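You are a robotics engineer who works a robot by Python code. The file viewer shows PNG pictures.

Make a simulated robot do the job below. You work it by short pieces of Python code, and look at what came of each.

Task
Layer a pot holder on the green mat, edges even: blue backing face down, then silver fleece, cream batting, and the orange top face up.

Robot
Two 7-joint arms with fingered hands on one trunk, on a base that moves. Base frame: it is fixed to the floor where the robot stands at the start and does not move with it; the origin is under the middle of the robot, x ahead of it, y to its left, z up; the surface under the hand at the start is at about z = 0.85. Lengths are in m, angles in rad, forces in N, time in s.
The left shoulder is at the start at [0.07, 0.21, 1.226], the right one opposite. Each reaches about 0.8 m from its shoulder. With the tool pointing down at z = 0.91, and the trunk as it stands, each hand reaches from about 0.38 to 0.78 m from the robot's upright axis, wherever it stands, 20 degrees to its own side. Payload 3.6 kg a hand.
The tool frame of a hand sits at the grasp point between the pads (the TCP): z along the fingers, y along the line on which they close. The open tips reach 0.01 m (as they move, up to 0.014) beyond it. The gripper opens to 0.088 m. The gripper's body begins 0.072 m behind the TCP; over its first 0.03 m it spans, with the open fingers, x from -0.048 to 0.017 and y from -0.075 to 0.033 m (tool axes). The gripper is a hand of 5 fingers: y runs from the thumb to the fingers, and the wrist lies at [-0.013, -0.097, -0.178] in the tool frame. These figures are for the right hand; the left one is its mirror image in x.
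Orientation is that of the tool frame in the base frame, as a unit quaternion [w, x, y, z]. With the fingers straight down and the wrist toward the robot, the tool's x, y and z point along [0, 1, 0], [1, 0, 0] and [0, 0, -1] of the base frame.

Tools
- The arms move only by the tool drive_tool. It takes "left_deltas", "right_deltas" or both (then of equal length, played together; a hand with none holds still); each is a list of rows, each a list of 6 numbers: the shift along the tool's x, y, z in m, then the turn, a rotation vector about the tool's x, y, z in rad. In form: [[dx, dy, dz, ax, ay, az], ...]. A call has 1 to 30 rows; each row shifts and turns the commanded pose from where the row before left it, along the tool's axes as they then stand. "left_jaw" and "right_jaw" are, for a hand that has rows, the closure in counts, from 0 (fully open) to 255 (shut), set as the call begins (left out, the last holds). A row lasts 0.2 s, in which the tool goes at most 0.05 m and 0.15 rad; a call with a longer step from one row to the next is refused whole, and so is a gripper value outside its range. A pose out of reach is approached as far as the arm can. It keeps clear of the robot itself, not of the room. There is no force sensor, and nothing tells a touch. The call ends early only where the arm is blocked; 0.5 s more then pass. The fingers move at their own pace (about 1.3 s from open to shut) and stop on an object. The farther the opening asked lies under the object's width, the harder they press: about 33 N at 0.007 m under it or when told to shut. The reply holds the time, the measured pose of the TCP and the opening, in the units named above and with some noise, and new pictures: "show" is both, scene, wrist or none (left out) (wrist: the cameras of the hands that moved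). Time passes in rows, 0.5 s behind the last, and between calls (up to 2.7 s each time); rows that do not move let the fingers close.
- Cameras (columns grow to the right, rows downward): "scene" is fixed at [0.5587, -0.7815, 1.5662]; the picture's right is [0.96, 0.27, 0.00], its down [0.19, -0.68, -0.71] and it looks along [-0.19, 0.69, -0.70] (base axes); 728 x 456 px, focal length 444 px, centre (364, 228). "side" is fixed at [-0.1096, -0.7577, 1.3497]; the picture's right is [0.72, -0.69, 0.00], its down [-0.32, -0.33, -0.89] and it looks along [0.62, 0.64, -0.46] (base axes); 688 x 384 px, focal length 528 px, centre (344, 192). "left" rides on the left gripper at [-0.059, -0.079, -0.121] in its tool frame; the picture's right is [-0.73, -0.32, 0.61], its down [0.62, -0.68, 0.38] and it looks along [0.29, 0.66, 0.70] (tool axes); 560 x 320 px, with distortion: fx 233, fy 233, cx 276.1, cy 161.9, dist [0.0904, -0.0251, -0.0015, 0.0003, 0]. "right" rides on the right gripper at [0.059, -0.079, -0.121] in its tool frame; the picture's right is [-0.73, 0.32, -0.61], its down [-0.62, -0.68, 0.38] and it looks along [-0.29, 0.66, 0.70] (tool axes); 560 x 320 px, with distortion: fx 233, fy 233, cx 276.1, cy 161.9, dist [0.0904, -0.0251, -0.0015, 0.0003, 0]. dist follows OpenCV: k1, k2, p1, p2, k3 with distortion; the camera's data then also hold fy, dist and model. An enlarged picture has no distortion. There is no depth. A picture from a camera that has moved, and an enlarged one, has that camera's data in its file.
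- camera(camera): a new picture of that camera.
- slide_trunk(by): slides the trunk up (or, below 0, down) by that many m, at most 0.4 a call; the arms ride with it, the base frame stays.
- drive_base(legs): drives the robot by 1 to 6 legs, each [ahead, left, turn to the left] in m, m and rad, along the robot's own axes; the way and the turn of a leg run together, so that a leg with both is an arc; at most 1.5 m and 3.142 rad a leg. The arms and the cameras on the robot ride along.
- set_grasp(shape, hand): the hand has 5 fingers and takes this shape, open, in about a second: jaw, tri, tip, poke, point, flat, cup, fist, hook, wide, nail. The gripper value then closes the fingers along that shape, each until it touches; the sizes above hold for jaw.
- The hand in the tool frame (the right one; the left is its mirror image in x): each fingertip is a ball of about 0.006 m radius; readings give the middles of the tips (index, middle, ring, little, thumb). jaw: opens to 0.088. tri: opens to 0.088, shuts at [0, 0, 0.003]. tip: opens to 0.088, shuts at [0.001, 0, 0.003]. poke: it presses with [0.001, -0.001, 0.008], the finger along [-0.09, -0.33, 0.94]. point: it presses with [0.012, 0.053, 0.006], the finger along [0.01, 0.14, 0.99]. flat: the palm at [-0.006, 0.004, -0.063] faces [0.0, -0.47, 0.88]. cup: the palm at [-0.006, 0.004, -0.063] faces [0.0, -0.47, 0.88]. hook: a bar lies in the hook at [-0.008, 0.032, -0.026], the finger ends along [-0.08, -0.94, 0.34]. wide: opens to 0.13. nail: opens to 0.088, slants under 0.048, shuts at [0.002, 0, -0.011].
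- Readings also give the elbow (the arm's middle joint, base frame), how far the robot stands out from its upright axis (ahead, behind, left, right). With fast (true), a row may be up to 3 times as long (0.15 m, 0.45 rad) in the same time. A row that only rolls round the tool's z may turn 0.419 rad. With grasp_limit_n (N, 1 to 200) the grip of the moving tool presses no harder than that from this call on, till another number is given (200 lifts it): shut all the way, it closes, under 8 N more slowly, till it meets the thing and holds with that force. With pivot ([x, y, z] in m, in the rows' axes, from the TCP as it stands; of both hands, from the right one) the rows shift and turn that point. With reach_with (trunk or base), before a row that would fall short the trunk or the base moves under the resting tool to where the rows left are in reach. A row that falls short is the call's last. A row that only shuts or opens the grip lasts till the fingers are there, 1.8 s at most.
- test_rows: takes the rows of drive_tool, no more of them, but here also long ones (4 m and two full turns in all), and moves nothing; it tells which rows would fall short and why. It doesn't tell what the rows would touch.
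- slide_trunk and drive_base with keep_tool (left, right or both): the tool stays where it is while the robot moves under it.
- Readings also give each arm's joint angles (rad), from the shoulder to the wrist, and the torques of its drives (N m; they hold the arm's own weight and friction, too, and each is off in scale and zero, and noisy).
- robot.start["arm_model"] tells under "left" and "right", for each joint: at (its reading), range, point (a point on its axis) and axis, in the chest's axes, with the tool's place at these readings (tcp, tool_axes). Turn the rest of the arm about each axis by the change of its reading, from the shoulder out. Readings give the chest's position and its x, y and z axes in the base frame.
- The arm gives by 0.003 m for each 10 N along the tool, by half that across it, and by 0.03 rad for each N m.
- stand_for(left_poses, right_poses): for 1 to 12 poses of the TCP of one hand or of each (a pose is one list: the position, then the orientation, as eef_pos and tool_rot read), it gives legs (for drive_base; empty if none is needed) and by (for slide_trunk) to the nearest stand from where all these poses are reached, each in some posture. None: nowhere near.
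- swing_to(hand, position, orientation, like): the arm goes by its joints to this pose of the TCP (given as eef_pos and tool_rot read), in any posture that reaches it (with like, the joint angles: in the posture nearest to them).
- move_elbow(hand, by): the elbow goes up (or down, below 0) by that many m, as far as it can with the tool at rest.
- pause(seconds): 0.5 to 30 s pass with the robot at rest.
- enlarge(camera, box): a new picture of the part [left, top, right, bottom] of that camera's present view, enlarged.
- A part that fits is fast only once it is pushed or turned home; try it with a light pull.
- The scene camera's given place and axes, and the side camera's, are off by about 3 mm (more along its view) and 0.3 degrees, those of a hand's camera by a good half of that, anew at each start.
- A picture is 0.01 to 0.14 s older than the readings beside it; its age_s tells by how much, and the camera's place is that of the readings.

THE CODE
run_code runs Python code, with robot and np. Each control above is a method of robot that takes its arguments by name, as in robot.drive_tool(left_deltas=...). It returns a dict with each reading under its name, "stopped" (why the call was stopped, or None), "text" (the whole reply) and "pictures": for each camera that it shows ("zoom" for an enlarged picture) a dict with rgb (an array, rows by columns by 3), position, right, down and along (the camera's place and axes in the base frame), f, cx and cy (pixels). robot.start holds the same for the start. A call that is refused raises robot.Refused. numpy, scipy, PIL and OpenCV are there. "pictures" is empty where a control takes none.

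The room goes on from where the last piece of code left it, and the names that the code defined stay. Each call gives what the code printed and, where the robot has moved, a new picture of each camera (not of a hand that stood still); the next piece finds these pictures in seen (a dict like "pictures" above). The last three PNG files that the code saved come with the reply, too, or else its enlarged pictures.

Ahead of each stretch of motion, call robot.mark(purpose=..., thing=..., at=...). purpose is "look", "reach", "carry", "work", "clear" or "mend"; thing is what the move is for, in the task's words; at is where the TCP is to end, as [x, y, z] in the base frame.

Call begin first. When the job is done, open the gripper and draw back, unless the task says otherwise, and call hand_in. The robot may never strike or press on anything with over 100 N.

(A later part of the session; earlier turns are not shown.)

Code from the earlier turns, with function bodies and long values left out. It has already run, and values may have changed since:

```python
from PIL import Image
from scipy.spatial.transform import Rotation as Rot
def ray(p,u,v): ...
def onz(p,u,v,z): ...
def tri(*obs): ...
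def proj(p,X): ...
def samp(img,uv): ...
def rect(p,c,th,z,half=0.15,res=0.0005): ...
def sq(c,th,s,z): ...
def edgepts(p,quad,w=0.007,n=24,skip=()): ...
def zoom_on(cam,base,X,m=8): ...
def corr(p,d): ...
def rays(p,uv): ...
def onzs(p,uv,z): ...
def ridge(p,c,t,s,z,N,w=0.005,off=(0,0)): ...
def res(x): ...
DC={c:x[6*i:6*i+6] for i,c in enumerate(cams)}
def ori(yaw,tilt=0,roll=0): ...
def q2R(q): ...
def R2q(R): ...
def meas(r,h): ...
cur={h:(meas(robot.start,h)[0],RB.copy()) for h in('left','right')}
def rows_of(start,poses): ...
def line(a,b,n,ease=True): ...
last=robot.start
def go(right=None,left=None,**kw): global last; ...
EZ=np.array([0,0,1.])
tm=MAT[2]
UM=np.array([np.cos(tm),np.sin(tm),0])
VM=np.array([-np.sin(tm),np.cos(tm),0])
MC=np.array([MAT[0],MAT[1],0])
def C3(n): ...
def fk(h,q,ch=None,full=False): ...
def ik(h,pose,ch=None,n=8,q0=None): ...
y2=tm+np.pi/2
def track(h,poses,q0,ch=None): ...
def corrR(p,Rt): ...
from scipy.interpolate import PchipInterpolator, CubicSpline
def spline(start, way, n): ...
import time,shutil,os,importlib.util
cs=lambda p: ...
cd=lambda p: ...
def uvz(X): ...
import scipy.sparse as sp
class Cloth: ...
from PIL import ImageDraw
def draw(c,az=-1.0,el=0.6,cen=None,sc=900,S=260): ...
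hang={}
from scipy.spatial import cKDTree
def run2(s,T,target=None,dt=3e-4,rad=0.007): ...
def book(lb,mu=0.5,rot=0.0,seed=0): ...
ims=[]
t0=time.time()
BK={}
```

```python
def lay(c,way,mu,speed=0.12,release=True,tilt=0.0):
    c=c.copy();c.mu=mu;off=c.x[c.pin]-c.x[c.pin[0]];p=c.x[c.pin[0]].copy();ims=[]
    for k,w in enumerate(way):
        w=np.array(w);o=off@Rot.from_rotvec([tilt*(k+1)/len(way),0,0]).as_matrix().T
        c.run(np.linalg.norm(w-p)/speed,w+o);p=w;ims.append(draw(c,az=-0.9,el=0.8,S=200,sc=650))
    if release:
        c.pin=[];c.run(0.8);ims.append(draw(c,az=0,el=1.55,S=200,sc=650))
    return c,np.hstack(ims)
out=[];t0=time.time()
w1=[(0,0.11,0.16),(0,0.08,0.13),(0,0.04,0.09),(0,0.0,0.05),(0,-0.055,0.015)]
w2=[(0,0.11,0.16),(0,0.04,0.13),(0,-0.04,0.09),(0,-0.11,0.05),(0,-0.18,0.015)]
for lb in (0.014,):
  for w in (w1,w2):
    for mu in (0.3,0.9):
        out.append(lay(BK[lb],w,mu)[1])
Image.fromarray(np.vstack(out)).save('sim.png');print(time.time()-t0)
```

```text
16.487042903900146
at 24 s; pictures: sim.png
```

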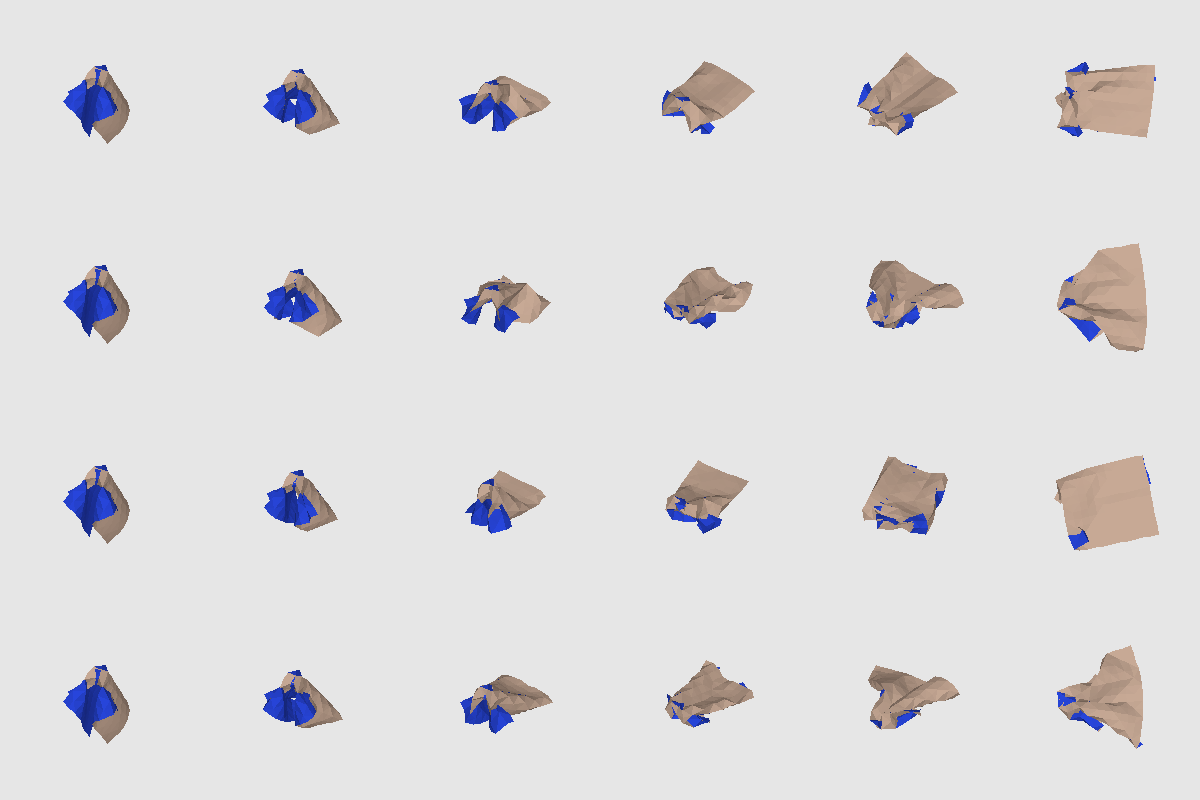

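```python
out=[];t0=time.time()
w3=[(0,0.11,0.16),(0,0.14,0.13),(0,0.18,0.09),(0,0.22,0.05),(0,0.28,0.015)]
w4=[(0,0.11,0.13),(0,0.11,0.10),(0,0.08,0.07),(0,0.03,0.04),(0,-0.04,0.015)]
for w in (w3,w4):
    for mu in (0.3,0.9):
        out.append(lay(BK[0.014],w,mu)[1])
Image.fromarray(np.vstack(out)).save('sim.png')
# hanging from one corner after a hand-over
ims=[]
for lb in (0.014,0.017):
    c=BK[lb].copy();n=c.n;c.pin=[n+1,1,n];p=c.x[c.pin].copy();p[:,2]+=0.3;c.x[:,2]+=0.3;c.run(0.5);c.damp=8;c.run(1.0)
    print(lb,(c.x[[n-1,(n-1)*n,n*n-1]]-c.x[n+1]).round(3).tolist())
    ims.append(np.hstack([draw(c,az=a,el=0.2) for a in (0,1.57,3.14,-1.57)]))
Image.fromarray(np.vstack(ims)).save('sim2.png')
```

```text
0.014 [[0.015, 0.042, -0.148], [0.057, 0.027, -0.152], [0.007, -0.029, -0.228]]
0.017 [[-0.058, -0.008, -0.147], [-0.06, -0.001, -0.151], [0.042, -0.004, -0.232]]
at 24 s; pictures: sim.png, sim2.png
```

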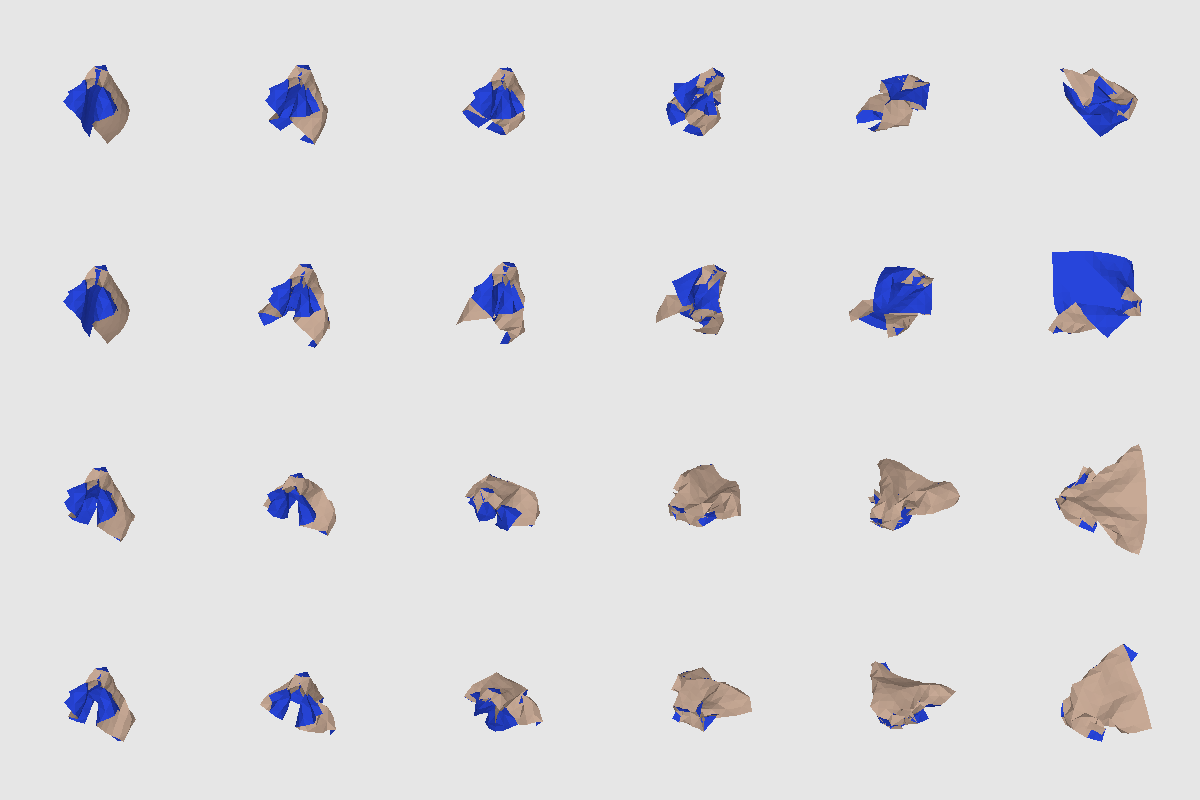

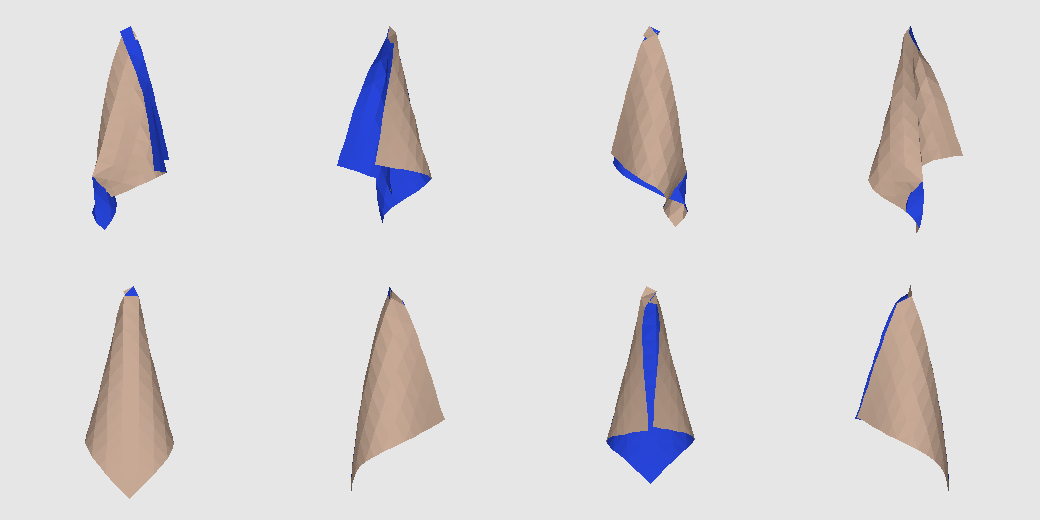

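```python
def hs(hand,az,pitch=0.0):
    # handshake posture: tool z heads az, pitched up by pitch, index side up
    z=np.array([np.cos(az)*np.cos(pitch),np.sin(az)*np.cos(pitch),np.sin(pitch)])
    y=np.array([-np.sin(az),np.cos(az),0])*(1 if hand=='left' else -1)
    return np.stack([np.cross(y,z),y,z],1)
print(hs('left',-1.0),hs('right',1.0))
qr=np.array(last['right_joint angles']);ql=np.array(last['left_joint angles']);print(ql)
for pos in ([0.52,-0.10],[0.55,0.0],[0.5,-0.2]):
  for z in (1.14,1.2):
    for yaw in (-25,0,25):
        b=ik('right',(np.r_[pos,z],ori(np.radians(yaw))),n=1,q0=np.array([1.6,0.5,-1.6,1.5,1.3,-1.1,0.9]))
        az=np.radians(yaw-72-142+180)
        bl=ik('left',(np.r_[pos,z-0.145],hs('left',az)),n=1,q0=np.array([0.6,0.3,-0.8,1.6,0.3,0.0,0.5]))
        print(pos,z,yaw,'R',b[0],round(-b[1],2),b[3].round(2),'L',round(np.degrees(az)),bl[0],round(-bl[1],2),bl[3].round(2),fk('left',bl[3],full=True)[2][3].round(2))
```

```text
[[ 0.      0.8415  0.5403]
 [ 0.      0.5403 -0.8415]
 [-1.      0.      0.    ]] [[ 0.      0.8415  0.5403]
 [-0.     -0.5403  0.8415]
 [ 1.     -0.      0.    ]]
[ 1.752  1.279 -1.812  1.639  2.121 -1.068 -0.93 ]
[0.52, -0.1] 1.14 -25 R False 0.23 [ 2.39  0.37 -2.26  1.9   1.56 -1.19  1.83] L -59 False 0.34 [ 0.08 -0.06 -0.64  1.78 -0.73 -0.4   2.26] [0.12 0.17 0.92]
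[0.52, -0.1] 1.14 0 R False 0.3 [ 2.24  0.61 -2.07  1.97  1.39 -1.12  1.41] L -34 False 0.3 [ 0.22 -0.1  -0.94  1.62  1.85  1.05 -0.31] [0.15 0.16 0.93]
[0.52, -0.1] 1.14 25 R False 0.39 [ 2.05  0.77 -1.86  1.95  1.44 -1.02  0.83] L -9 True 0.0 [ 0.25 -0.4  -0.88  1.26  1.54  1.41 -0.16] [0.16 0.07 0.97]
[0.52, -0.1] 1.2 -25 R False 0.2 [ 2.52  0.35 -2.26  1.82  1.72 -1.21  1.67] L -59 False 0.4 [ 0.2  -0.   -0.72  1.92 -0.58 -0.63  2.2 ] [0.15 0.19 0.93]
[0.52, -0.1] 1.2 0 R False 0.28 [ 2.38  0.58 -2.08  1.89  1.58 -1.14  1.27] L -34 False 0.26 [ 0.25 -0.14 -0.92  1.76  1.96  1.09 -0.52] [0.16 0.14 0.94]
[0.52, -0.1] 1.2 25 R False 0.36 [ 2.21  0.73 -1.89  1.87  1.64 -1.05  0.74] L -9 True 0.0 [ 0.28 -0.4  -0.89  1.44  1.59  1.41 -0.35] [0.16 0.07 0.97]
[0.55, 0.0] 1.14 -25 R False 0.23 [ 2.32  0.04 -2.23  1.57  1.71 -1.19  1.79] L -59 False 0.51 [ 0.08  0.1  -0.44  1.85 -0.16 -0.32  1.85] [0.12 0.23 0.92]
[0.55, 0.0] 1.14 0 R False 0.32 [ 2.19  0.26 -2.05  1.69  1.49 -1.09  1.45] L -34 False 0.49 [ 0.16  0.08 -0.74  1.8   2.01  0.87 -0.39] [0.14 0.22 0.93]
[0.55, 0.0] 1.14 25 R False 0.42 [ 2.02  0.43 -1.86  1.7   1.46 -1.    0.94] L -9 False 0.17 [ 0.17 -0.23 -0.69  1.54  1.59  1.2  -0.26] [0.14 0.12 0.94]
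[0.55, 0.0] 1.2 -25 R False 0.2 [ 2.43  0.03 -2.23  1.48  1.87 -1.22  1.64] L -59 False 0.51 [ 0.16  0.14 -0.47  2.   -0.13 -0.53  1.88] [0.14 0.24 0.93]
[0.55, 0.0] 1.2 0 R False 0.3 [ 2.32  0.24 -2.05  1.6   1.66 -1.11  1.32] L -34 False 0.44 [ 0.2   0.04 -0.7   1.95  2.16  0.93 -0.63] [0.15 0.2  0.93]
[0.55, 0.0] 1.2 25 R False 0.39 [ 2.16  0.4  -1.87  1.62  1.65 -1.02  0.83] L -9 False 0.14 [ 0.2  -0.26 -0.7   1.68  1.67  1.23 -0.47] [0.15 0.11 0.95]
[0.5, -0.2] 1.14 -25 R False 0.17 [ 2.44  0.73 -2.31  2.08  1.41 -1.24  1.7 ] L -59 False 0.35 [ 0.43 -0.05 -1.14  1.55  2.13  0.82 -0.27] [0.21 0.17 0.95]
[0.5, -0.2] 1.14 0 R False 0.25 [ 2.26  0.96 -2.07  2.11  1.34 -1.16  1.19] L -34 False 0.07 [ 0.35 -0.33 -1.11  1.28  1.8   1.22 -0.16] [0.18 0.09 0.97]
[0.5, -0.2] 1.14 25 R False 0.36 [ 2.05  1.09 -1.84  2.04  1.51 -1.06  0.58] L -9 True 0.0 [ 0.34 -0.4  -1.09  1.18  1.7   1.41 -0.12] [0.17 0.07 0.97]
[0.5, -0.2] 1.2 -25 R False 0.15 [ 2.58  0.69 -2.31  2.    1.59 -1.26  1.56] L -59 False 0.26 [ 0.34 -0.15 -0.98  1.69 -0.88 -0.78  2.52] [0.19 0.14 0.95]
[0.5, -0.2] 1.2 0 R False 0.22 [ 2.43  0.91 -2.1   2.02  1.53 -1.19  1.08] L -34 False 0.04 [ 0.38 -0.36 -1.09  1.43  1.88  1.25 -0.36] [0.18 0.08 0.97]
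[0.5, -0.2] 1.2 25 R False 0.3 [ 2.25  1.03 -1.91  1.96  1.68 -1.11  0.51] L -9 True 0.0 [ 0.37 -0.4  -1.08  1.33  1.72  1.41 -0.28] [0.18 0.07 0.98]
at 24 s; pictures: none, as the robot has not moved
```

```python
HO=np.array([0.55,0.0,1.19]);yh=np.radians(-12)
path=line(cur['right'],(HO,ori(yh)),18)
t=robot.test_rows(right_deltas=rows_of(cur['right'],path));print(t['text'][:300])
if 'every row is in reach' in t['text']:
    robot.mark(purpose='carry',thing='blue backing',at=HO.tolist())
    r=go(right=path);print(r['right_joint angles'],r['right_elbow'])
```

```text
every row is in reach
right fingertips at the last pose, as now bent (base frame): [[0.546, 0.006, 1.189], [0.549, -0.01, 1.187], [0.544, -0.022, 1.19], [0.543, -0.035, 1.2], [0.55, 0.0, 1.189]]
right pos [0.5506 0.0004 1.1903] err mm [0.6 0.4 0.3] rot err [0.002 0.001 0.001] open 0.0004
[2.267, 0.213, -2.002, 1.597, 1.595, -1.271, 1.541] [0.3118, -0.2498, 1.4112]
at 28 s; pictures: scene, right, side
```

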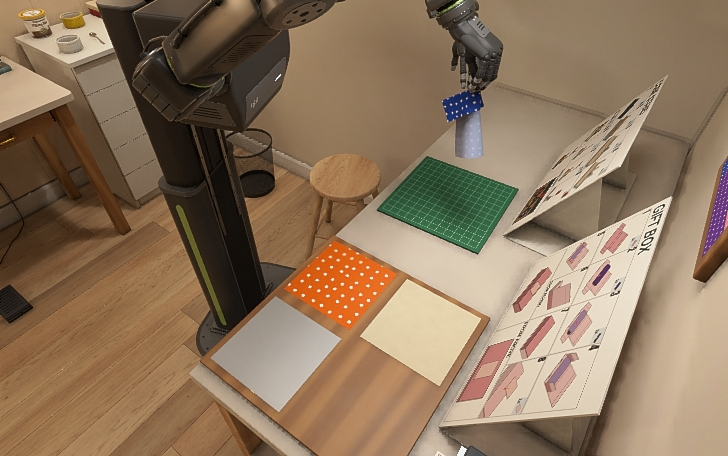

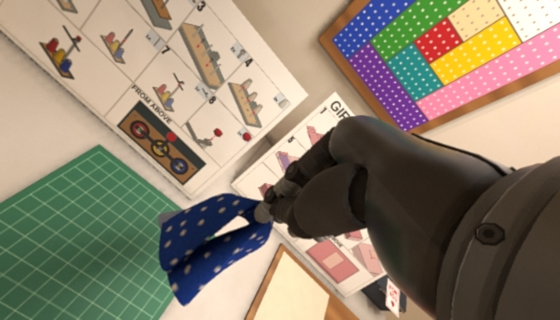

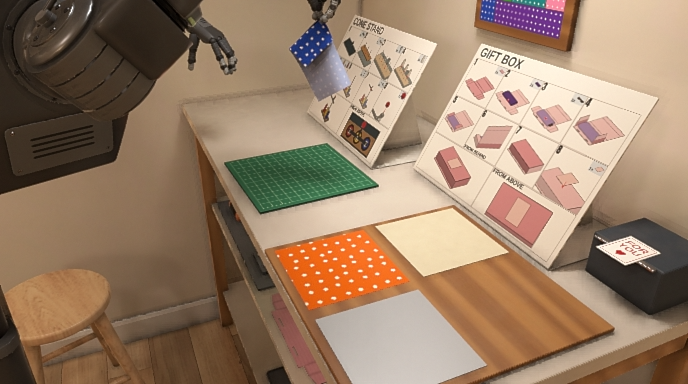

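```python
print(robot.camera(camera='left')['pictures']['left']['position'])
zl=robot.enlarge(camera='left',box=[160,0,400,137])['pictures']['zoom']
zs=robot.enlarge(camera='scene',box=[405,85,525,165])['pictures']['zoom']
zd=robot.enlarge(camera='side',box=[250,15,410,105])['pictures']['zoom']
```

```text
[0.4138 0.3794 1.165 ]
at 32 s; pictures: 060_zoom.png, 061_zoom.png, 062_zoom.png
```

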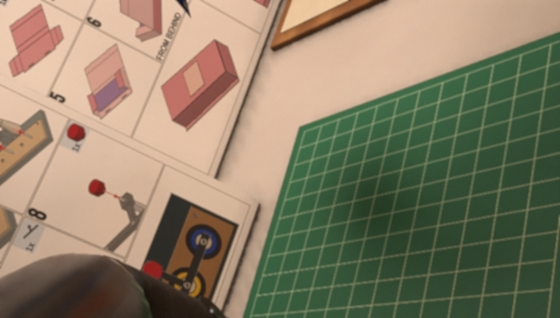

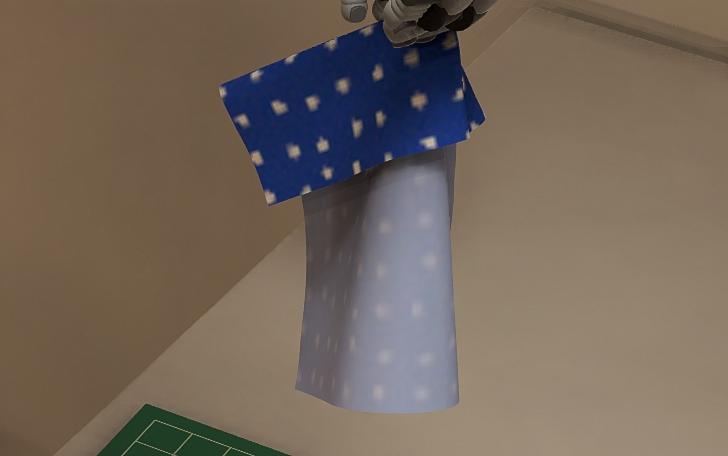

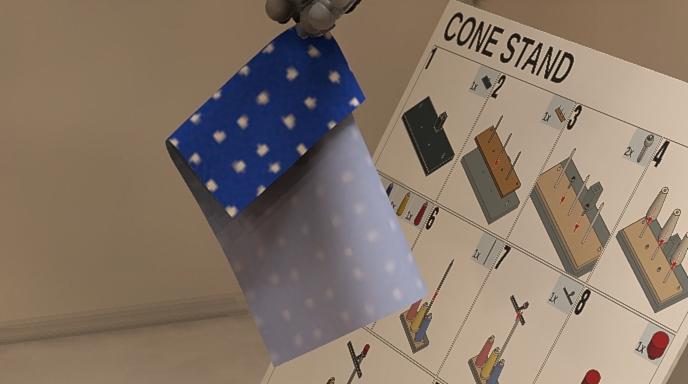

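```python
def curve3(pa,A_,pb,B_):
    B_=np.array(B_,float);t=np.linspace(0,len(B_)-1,400);Bi=np.stack([np.interp(t,np.arange(len(B_)),B_[:,k]) for k in(0,1)],1);out=[]
    for a in A_:
        rs=[tri((pa,*a),(pb,*b)) for b in Bi[::2]];i=np.argmin([q[1][0] for q in rs]);out.append(np.r_[rs[i][0],rs[i][1][0]])
    return np.array(out)
for n,a,b in [('corner',(296,388),(275,366)),('fold',(220,88),(167,142)),('hem',(269,205),(232,217))]:
    print(n,tri((cs(zs),*a),(cd(zd),*b)))
print(curve3(cs(zs),[(296,388),(302,340),(305,280),(305,230),(302,195)],cd(zd),[(277,370),(255,320),(235,275),(215,235),(190,190),(167,142)]))
print(curve3(cs(zs),[(308,392),(320,397),(332,403),(345,408),(380,412),(420,412),(458,404)],cd(zd),[(275,366),(310,350),(350,332),(390,314),(426,296)]))
Rz=Rot.from_euler('z',yh-y2).as_matrix()
for n,a in [('near bottom',[-0.0086,0.0939,0.8971]),('near fold',[-0.0462,0.0884,0.9726]),('far bottom',[0.0208,0.1026,0.901]),('far fold',[-0.0162,0.0503,1.0005])]:
    print(n,HO+Rz@(UM*a[0]+VM*(a[1]-0.11)+EZ*(a[2]-1.054)))
```

```text
corner (array([ 0.5301, -0.0058,  1.0363]), [0.0001, 0.0001])
fold (array([0.4876, 0.0102, 1.14  ]), [0.0003, 0.0003])
hem (array([ 0.5106, -0.0032,  1.1066]), [0.0003, 0.0003])
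[[ 0.5302 -0.006   1.0363  0.    ]
 [ 0.5291  0.0028  1.0509  0.    ]
 [ 0.5262  0.0119  1.0698  0.0001]
 [ 0.5231  0.0192  1.0852  0.    ]
 [ 0.5198  0.0237  1.0961  0.    ]]
[[ 0.5349 -0.0169  1.0429  0.    ]
 [ 0.5397 -0.029   1.0499  0.    ]
 [ 0.5443 -0.043   1.0579  0.    ]
 [ 0.5491 -0.0541  1.0643  0.    ]
 [ 0.5607 -0.0619  1.0703  0.    ]
 [ 0.5735 -0.0574  1.0699  0.0001]
 [ 0.586  -0.0309  1.0572  0.    ]]
near bottom [0.536  0.0118 1.0331]
near fold [0.5385 0.0497 1.1086]
far bottom [ 0.5384 -0.0188  1.037 ]
far fold [0.495  0.0283 1.1365]
at 32 s; pictures: none, as the robot has not moved
```

```python
zr=robot.enlarge(camera='right',box=[130,180,340,310])['pictures']['zoom']
zrc=corrR(zr,cur['right'][1])
print(proj(zrc,[[0.5301,-0.0058,1.0363],[0.555,0.012,1.033],[0.565,-0.061,1.07],[0.4876,0.0102,1.14],[0.5385,0.0497,1.1086]]))
im=zr['rgb'].astype(float);im=np.clip(255*(im/255)**0.6,0,255).astype(np.uint8)
Image.fromarray(im).resize((1120,640),Image.BICUBIC).save('r.png')
```

```text
[[154.0009 206.3639]
 [135.5726 136.6479]
 [320.6036 155.5492]
 [168.9552 328.3985]
 [ 75.8577 105.574 ]]
at 34 s; pictures: r.png
```

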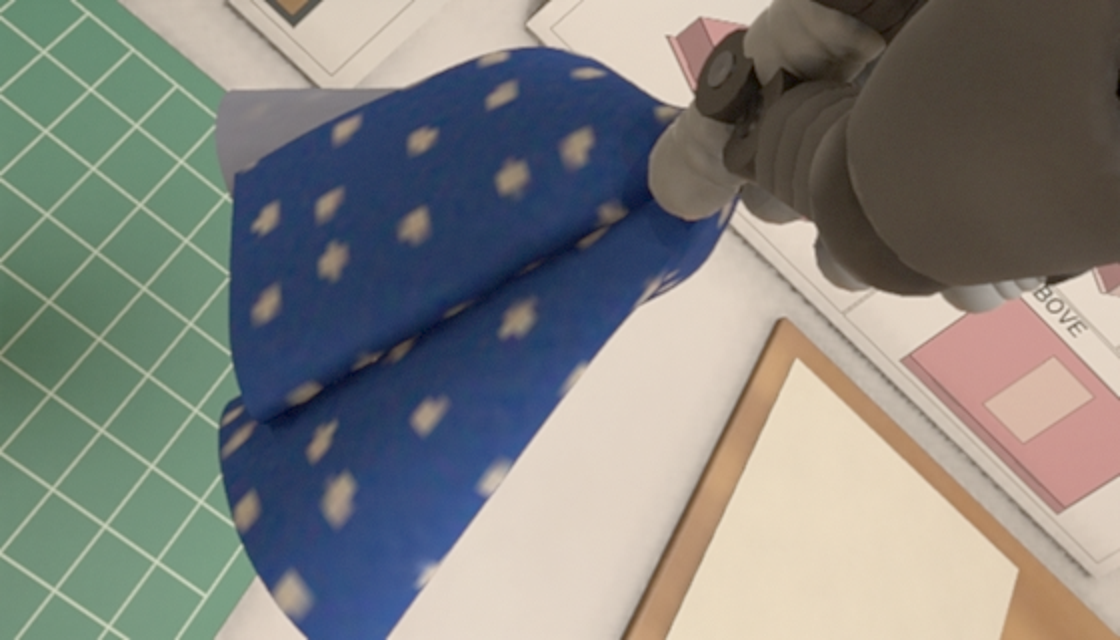

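```python
az=np.radians(-62);Az=np.array([np.cos(az),np.sin(az),0])
tgt=np.array([0.552,0.008,1.043]);so=(tgt-Az*0.10,hs('left',az))
fin=(np.array([0.56,0.13,1.13]),ori(tm-np.radians(20)))
poses=[so,(tgt,hs('left',az)),(np.array([0.55,0.06,1.14]),hs('left',az-0.3,-0.6)),fin,(MC-UM*0.075+VM*0.065+EZ*0.87,fin[1])]
print(robot.test_rows(left_deltas=rows_of(cur['left'],poses[:2]))['text'][:500])
b=ik('left',so,n=1,q0=np.array([0.2,0.3,-0.45,1.9,-0.1,-0.4,1.85]));print(b);qb=b[3]
for t in np.linspace(0,1,11):
    p,R,pts=fk('left',ql*(1-t)+qb*t,full=True);print(round(t,1),p,R[:,2].round(2),pts[3].round(3))
print(np.linalg.norm(Rot.from_matrix(cur['left'][1].T@so[1]).as_rotvec()))
```

```text
every row is in reach
left fingertips at the last pose, as now bent (base frame): [[0.597, 0.031, 1.05], [0.598, 0.031, 1.036], [0.597, 0.033, 1.022], [0.587, 0.046, 1.009], [0.509, -0.015, 1.045]]
(np.False_, np.float64(-0.34127431284113996), np.float64(4.6227533684944574e-05), array([-0.0668,  0.3389, -0.2167,  2.172 ,  0.4293, -0.4344,  1.4971]))
0.0 [0.4965 0.3305 1.0425] [-0.  0. -1.] [0.184 0.496 1.24 ]
0.1 [0.5076 0.2811 1.0181] [-0.04  0.02 -1.  ] [0.212 0.484 1.223]
0.2 [0.5131 0.2241 0.9963] [-0.06 -0.01 -1.  ] [0.234 0.469 1.198]
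0.3 [0.5123 0.1633 0.981 ] [-0.07 -0.11 -0.99] [0.25  0.453 1.164]
0.4 [0.5068 0.1042 0.9754] [-0.07 -0.26 -0.96] [0.256 0.435 1.126]
0.5 [0.4998 0.0533 0.9811] [-0.07 -0.45 -0.89] [0.251 0.415 1.084]
0.6 [0.4951 0.0173 0.9966] [-0.05 -0.64 -0.77] [0.236 0.395 1.043]
0.7 [0.4953 0.0021 1.017 ] [ 0.02 -0.81 -0.59] [0.209 0.374 1.005]
0.8 [0.5002 0.0107 1.0354] [ 0.13 -0.92 -0.38] [0.173 0.352 0.972]
0.9 [0.5057 0.0433 1.0454] [ 0.28 -0.94 -0.17] [0.129 0.33  0.948]
1.0 [0.5051 0.0963 1.043 ] [ 0.47 -0.88  0.  ] [0.078 0.307 0.933]
2.1248843340307118
at 35 s; pictures: scene, side
```

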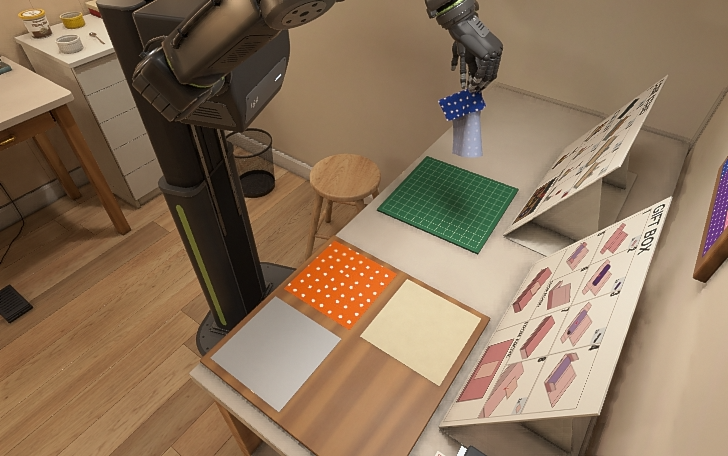

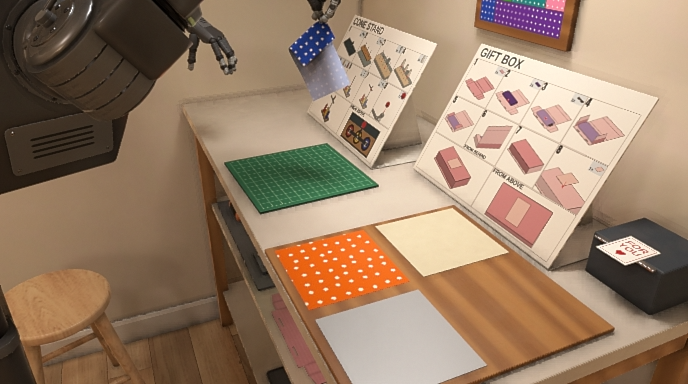

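```python
robot.mark(purpose='reach',thing='corner of the blue backing',at=tgt.tolist())
path=line(cur['left'],so,19)
r=go(left=path,left_jaw=165);print(r['left_joint angles'],r['left_elbow'],r['left_fingertips'])
```

```text
left pos [0.5053 0.0963 1.0453] err mm [0.2 0.  2.3] rot err [0.002 0.    0.002] open 0.0327
[0.248, 0.859, -0.738, 2.189, 2.569, 0.508, -0.236] [0.145, 0.4296, 1.0231] [[-0.0055, 0.0224, 0.0035], [0.0083, 0.0221, 0.0028], [0.0236, 0.0226, 0.0006], [0.0356, 0.0242, -0.0098], [-0.0014, -0.0225, 0.0015]]
at 40 s; pictures: scene, left, side
```

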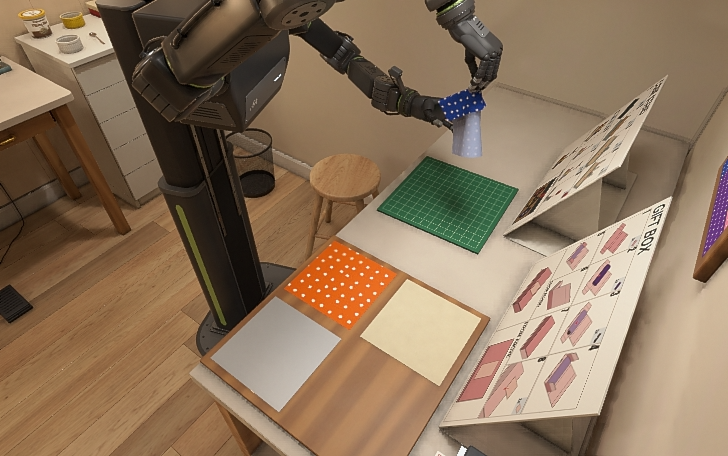

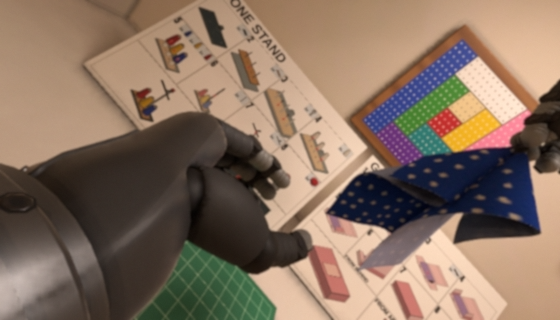

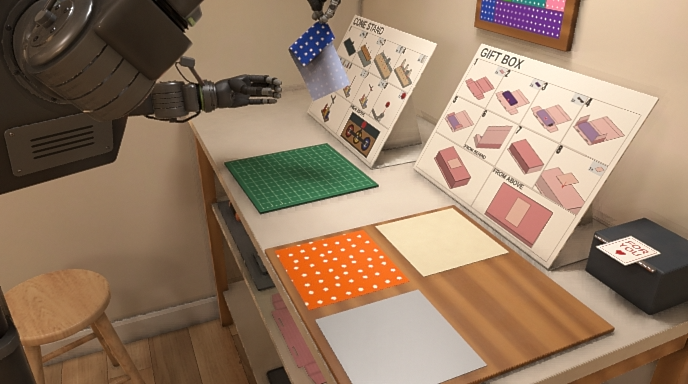

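```python
Lt0=meas(robot.start,'left')[1]
def corrL(p,Rt):
    M=Rt@Lt0.T;return corr(p,np.concatenate([M@DC['left'][:3],M@DC['left'][3:]]))
zl=corrL(robot.enlarge(camera='left',box=[290,140,520,280])['pictures']['zoom'],cur['left'][1])
zs=cs(robot.enlarge(camera='scene',box=[405,85,525,165])['pictures']['zoom'])
zd=cd(robot.enlarge(camera='side',box=[250,15,410,105])['pictures']['zoom'])
poses=[(tgt,hs('left',az)),(np.array([0.55,0.06,1.14]),hs('left',az-0.3,-0.6)),fin,(MC-UM*0.075+VM*0.065+EZ*0.87,fin[1])]
print(robot.test_rows(left_deltas=rows_of(cur['left'],poses))['text'][:500])
```

```text
left hand would fall short: row 2, 3 (row 2: joint 3, 5 at its end (1 is at the shoulder); short by 0.024 m and 0.14 rad; another posture of the arm reaches the last pose; with reach_with the robot looks for a place from which the rows are in reach)
left fingertips at the last pose, as now bent (base frame): [[0.5, 0.133, 0.87], [0.509, 0.144, 0.87], [0.517, 0.155, 0.873], [0.527, 0.164, 0.883], [0.468, 0.163, 0.871]]
at 40 s; pictures: scene, side, 068_zoom.png, 069_zoom.png, 070_zoom.png
```

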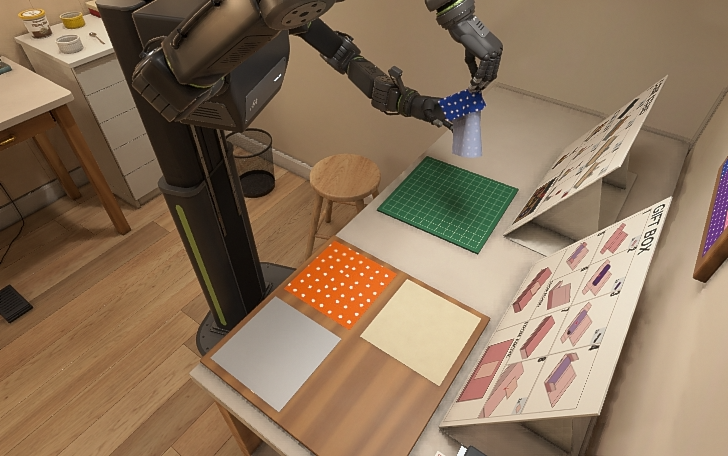

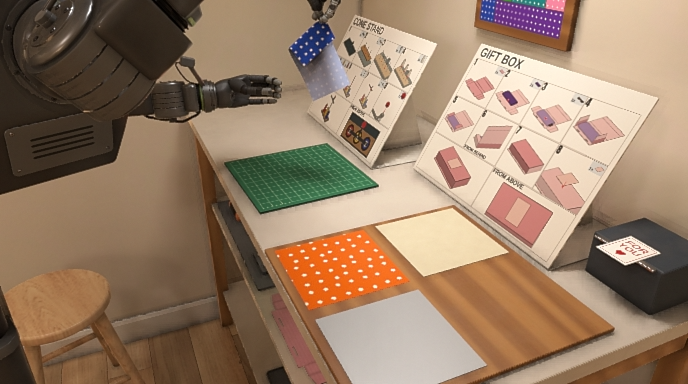

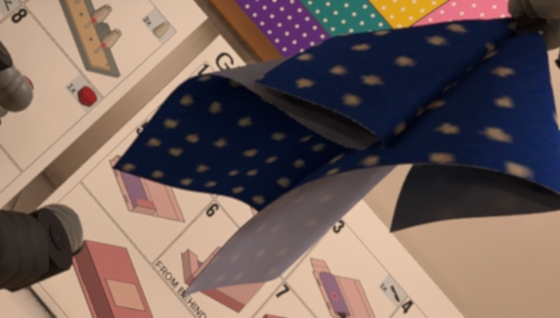

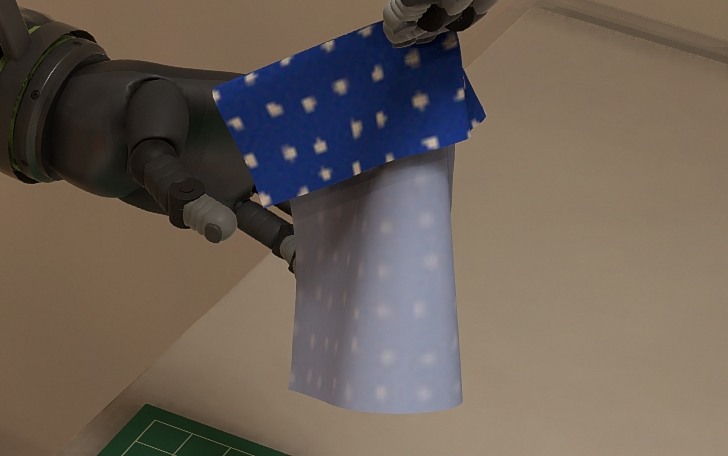

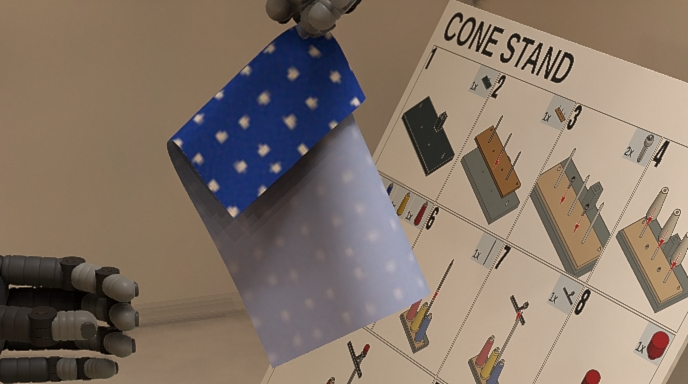

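```python
print(tri((zs,289,388),(zd,273,367)),tri((zs,289,388),(zd,273,367),(zl,187,292)))
o,d=ray(zl,114,167)
for s in (0.21,0.22,0.23,0.24,0.25,0.26):
    X=o+d*s;print(s,X,round(np.linalg.norm(X-HO),4),proj(zs,X),proj(zd,X))
for mid in ([(-90,0),(-107,-45)],[(-105,0),(-110,-45)],[(-85,10),(-115,-10),(-120,-50)],[(-75,0),(-95,-20),(-115,-50)]):
    poses=[(tgt,hs('left',az))]+[(tgt+(fin[0]-tgt)*(i+1)/(len(mid)+1),hs('left',np.radians(a),np.radians(b))) for i,(a,b) in enumerate(mid)]+[fin]
    print(mid,robot.test_rows(left_deltas=rows_of(cur['left'],poses))['text'][:140].split('\n')[0])
```

```text
(array([ 0.5278, -0.0072,  1.0367]), [0.0001, 0.0001]) (array([ 0.5285, -0.0076,  1.0385]), [0.0014, 0.0019, 0.0031])
0.21 [0.5456 0.0473 1.0523] 0.1457 [[363.2306 277.6246]] [[224.8528 301.251 ]]
0.22 [0.5534 0.0416 1.0497] 0.1464 [[381.7314 295.1378]] [[245.6456 305.8699]]
0.23 [0.5612 0.036  1.0471] 0.1478 [[400.3741 312.7853]] [[266.3462 310.4683]]
0.24 [0.569  0.0303 1.0445] 0.1499 [[419.1605 330.5689]] [[286.955  315.0463]]
0.25 [0.5768 0.0246 1.0419] 0.1525 [[438.0922 348.4899]] [[307.4729 319.6041]]
0.26 [0.5847 0.0189 1.0393] 0.1558 [[457.1708 366.5502]] [[327.9002 324.1418]]
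[(-90, 0), (-107, -45)] every row is in reach
[(-105, 0), (-110, -45)] every row is in reach
[(-85, 10), (-115, -10), (-120, -50)] every row is in reach
[(-75, 0), (-95, -20), (-115, -50)] every row is in reach
at 40 s; pictures: scene, side
```

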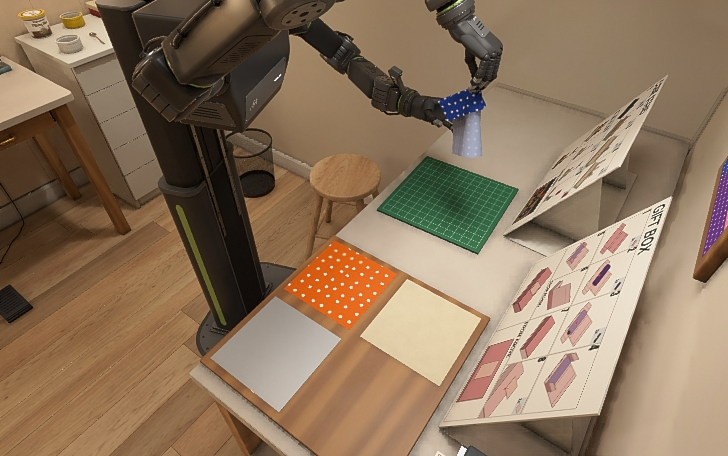

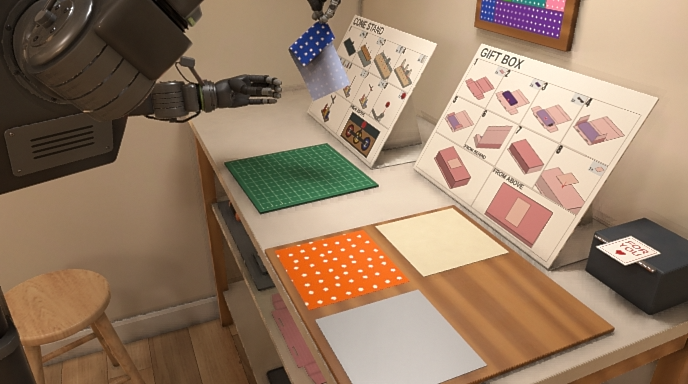

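```python
zl_a=zl
az=np.radians(-80);Az=np.array([np.cos(az),np.sin(az),0])
tgt=np.array([0.578,0.020,1.046]);so=(tgt-Az*0.065,hs('left',az))
robot.mark(purpose='reach',thing='corner of the blue backing',at=tgt.tolist())
r=go(left=line(cur['left'],so,7));print(r['left_joint angles'])
zl=corrL(robot.enlarge(camera='left',box=[250,130,480,270])['pictures']['zoom'],cur['left'][1])
```

```text
left pos [0.5657 0.0858 1.0492] err mm [-1.   1.8  3.2] rot err [-0.003  0.006  0.006] open 0.0327
[0.592, 0.846, -0.897, 1.82, 2.686, 0.012, -0.145]
at 42 s; pictures: scene, left, side, 079_zoom.png
```

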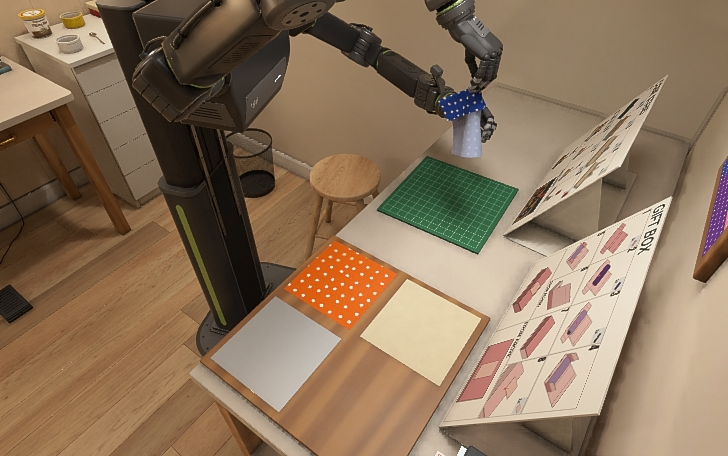

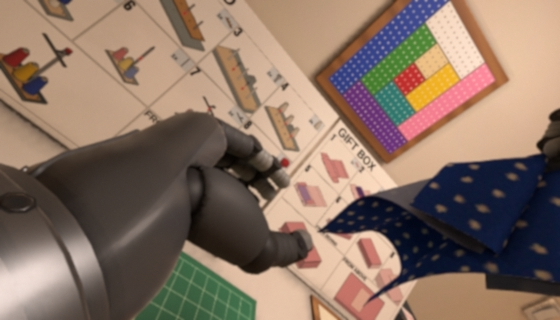

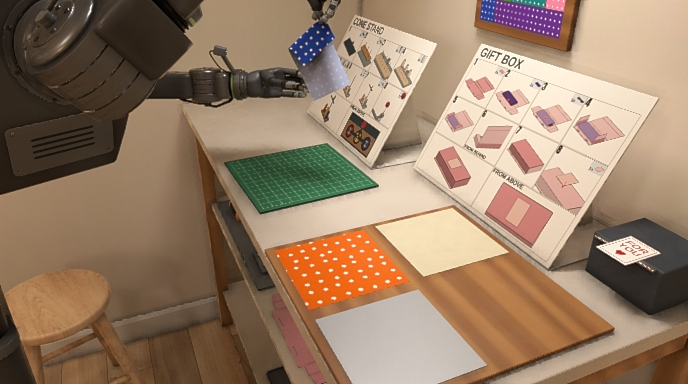

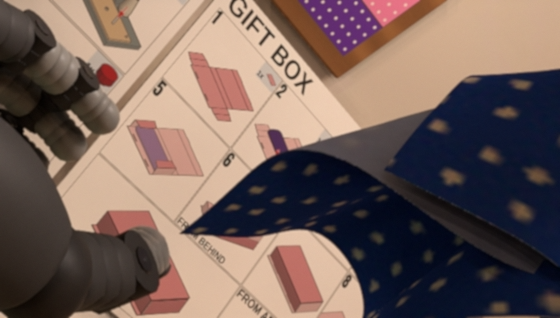

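```python
Xc,e=tri((zl_a,114,167),(zl,183,231));print(Xc,e)
print(curve3(zl,[(202,215),(220,200),(240,183),(260,168),(280,156),(300,150)],zl_a,[(114,167),(150,120),(185,80),(200,73),(215,74),(260,92)]))
print(curve3(zl,[(210,233),(240,235),(270,233),(300,229)],zl_a,[(114,167),(150,181),(190,190),(225,196),(258,208)]))
p,R=meas(last,'left');print('in tool',R.T@(Xc-p))
# self check: where do the known fingertips project
ft=np.array(last['left_fingertips']);print(proj(zl,p+ft@R.T))
```

```text
[0.5813 0.0213 1.0406] [0.0002, 0.0002]
[[0.5786 0.027  1.0523 0.    ]
 [0.5764 0.0316 1.0621 0.0001]
 [0.5746 0.0358 1.0722 0.0001]
 [0.5724 0.0395 1.0813 0.    ]
 [0.5689 0.0438 1.0894 0.0001]
 [0.5658 0.0452 1.0954 0.    ]]
[[ 0.5836  0.0065  1.045   0.    ]
 [ 0.583  -0.0055  1.0519  0.0001]
 [ 0.5851 -0.0204  1.0595  0.    ]
 [ 0.5893 -0.0386  1.0677  0.    ]]
in tool [0.0087 0.0039 0.0663]
[[ 94.8847 117.9907]
 [ 61.9268 144.0985]
 [ 23.1739 168.6902]
 [-26.8646 177.7556]
 [137.4419 254.6725]]
at 42 s; pictures: none, as the robot has not moved
```

```python
tgt=np.array([0.5795,0.0195,1.054])
r=go(left=line(cur['left'],(tgt,hs('left',az)),7))
zl=corrL(robot.enlarge(camera='left',box=[220,130,420,270])['pictures']['zoom'],cur['left'][1])
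```

```text
left pos [0.5804 0.0201 1.0575] err mm [0.9 0.6 3.5] rot err [-0.003  0.006  0.006] open 0.0327
at 44 s; pictures: scene, left, side, 082_zoom.png
```

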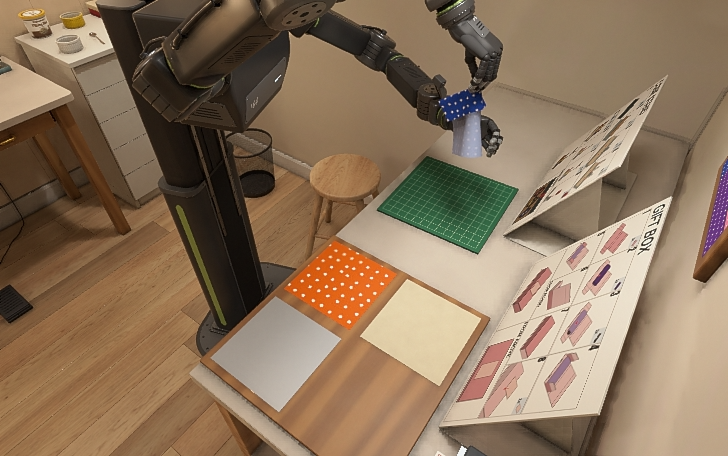

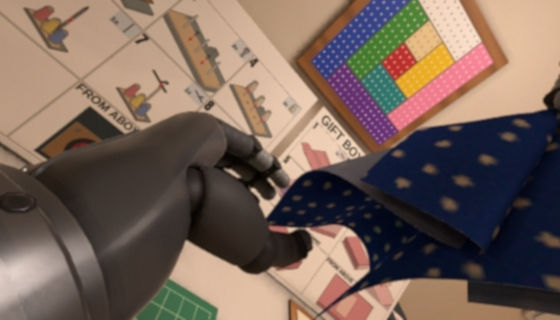

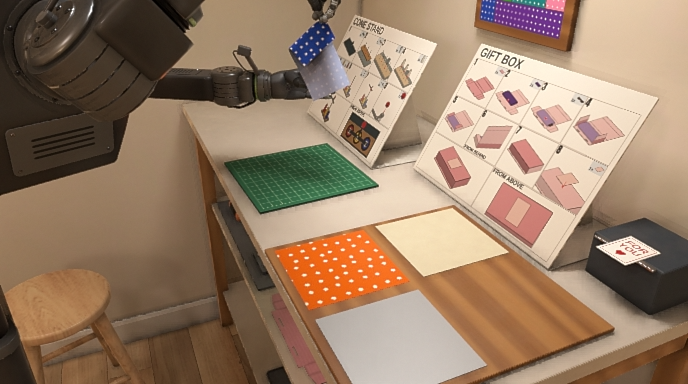

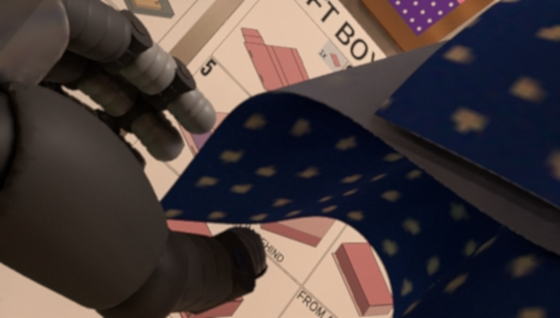

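```python
r=go(left=[cur['left']]*3,left_jaw=255);print(r['left_fingertips'])
zl=corrL(robot.enlarge(camera='left',box=[220,130,420,270])['pictures']['zoom'],cur['left'][1])
```

```text
left pos [0.5802 0.0199 1.0576] err mm [0.7 0.4 3.6] rot err [-0.003  0.006  0.006] open 0.0
[[-0.0054, 0.0005, 0.003], [0.0108, -0.0011, 0.0044], [0.0238, -0.0017, 0.0004], [0.0361, 0.0001, -0.01], [0.0009, -0.0031, 0.0018]]
at 46 s; pictures: scene, left, side, 085_zoom.png
```

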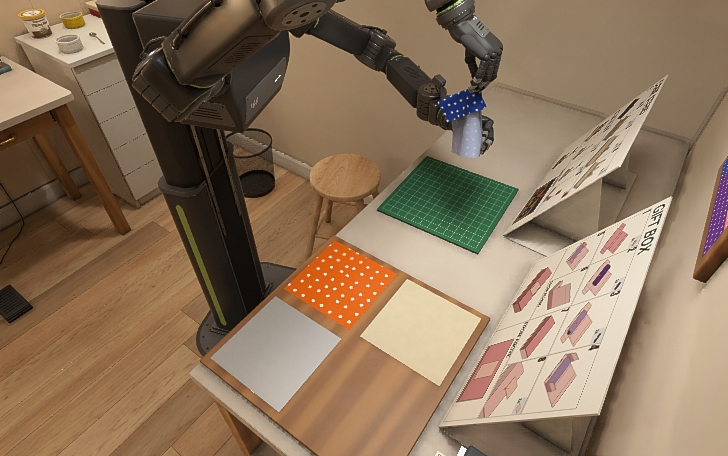

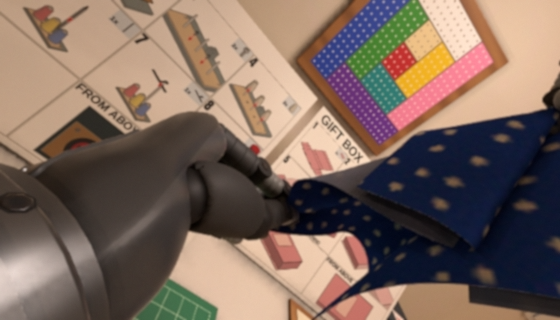

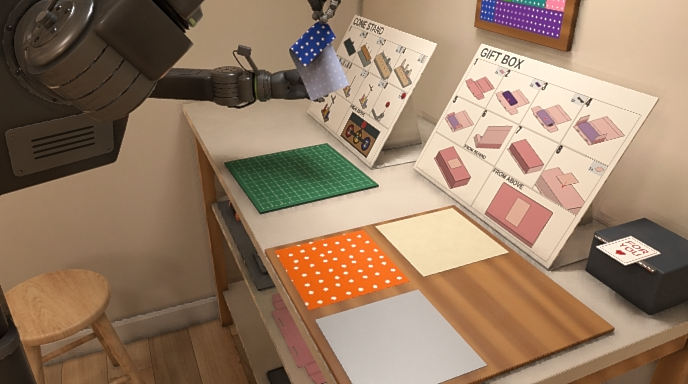

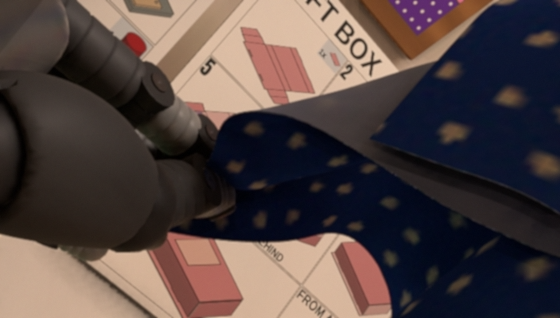

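```python
from scipy.spatial.transform import RotationSpline
def via(start,way,n,ts=None):
    P_=[start]+way;ts=np.linspace(0,1,len(P_)) if ts is None else np.array(ts)
    f=PchipInterpolator(ts,np.array([p for p,_ in P_]));g=RotationSpline(ts,Rot.from_matrix([R for _,R in P_]));out=[]
    for i in range(1,n+1):
        t=i/n;t=0.5*t+0.5*t*t*(3-2*t);out.append((f(t),g(t).as_matrix()))
    return out
d2r=np.radians
PL=via(cur['left'],[(np.array([0.575,0.075,1.10]),hs('left',d2r(-100),d2r(-22))),(np.array([0.56,0.10,1.155]),hs('left',d2r(-112),d2r(-62)))],18)
R2_=hs('right',d2r(70),d2r(-55));Rm=line(cur['right'],(HO,R2_),2,False)[0][1]
PR=via(cur['right'],[(np.array([0.55,-0.02,1.165]),Rm),(np.array([0.535,-0.005,1.105]),R2_)],18)
print([round(float(np.linalg.norm(a[0]-b[0])),3) for a,b in zip(PL,PR)])
def test(right=None,left=None):
    a={}
    n=max(len(right or []),len(left or []))
    for h,ps in(('right',right),('left',left)):
        if ps:a[h+'_deltas']=rows_of(cur[h],list(ps)+[ps[-1]]*(n-len(ps)))
    t=robot.test_rows(**a)['text'];t='\n'.join(l for l in t.split('\n') if 'fingertips' not in l);print(t);return 'every row is in reach' in t
if test(PR,PL):
    robot.mark(purpose='carry',thing='blue backing',at=PL[-1][0].tolist())
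    r=go(right=PR,left=PL);print(r['left_joint angles'],r['right_joint angles'])
    robot.enlarge(camera='side',box=[220,0,420,130]);robot.enlarge(camera='scene',box=[370,20,570,190])
```

```text
[0.138, 0.136, 0.133, 0.131, 0.128, 0.126, 0.123, 0.121, 0.118, 0.115, 0.113, 0.111, 0.111, 0.111, 0.112, 0.114, 0.117, 0.119]
every row is in reach
right pos [ 0.5353 -0.0048  1.1067] err mm [0.3 0.2 1.7] rot err [0.004 0.003 0.002] open 0.0004
left pos [0.562  0.1007 1.1574] err mm [2.  0.7 2.4] rot err [-0.001  0.003  0.001] open 0.0
[1.883, 0.841, -1.738, 1.686, 1.888, -0.829, 0.578] [2.082, 0.515, -2.084, 2.061, 0.904, -0.932, 2.443]
at 54 s; pictures: scene, right, left, side, 089_zoom.png, 090_zoom.png
```

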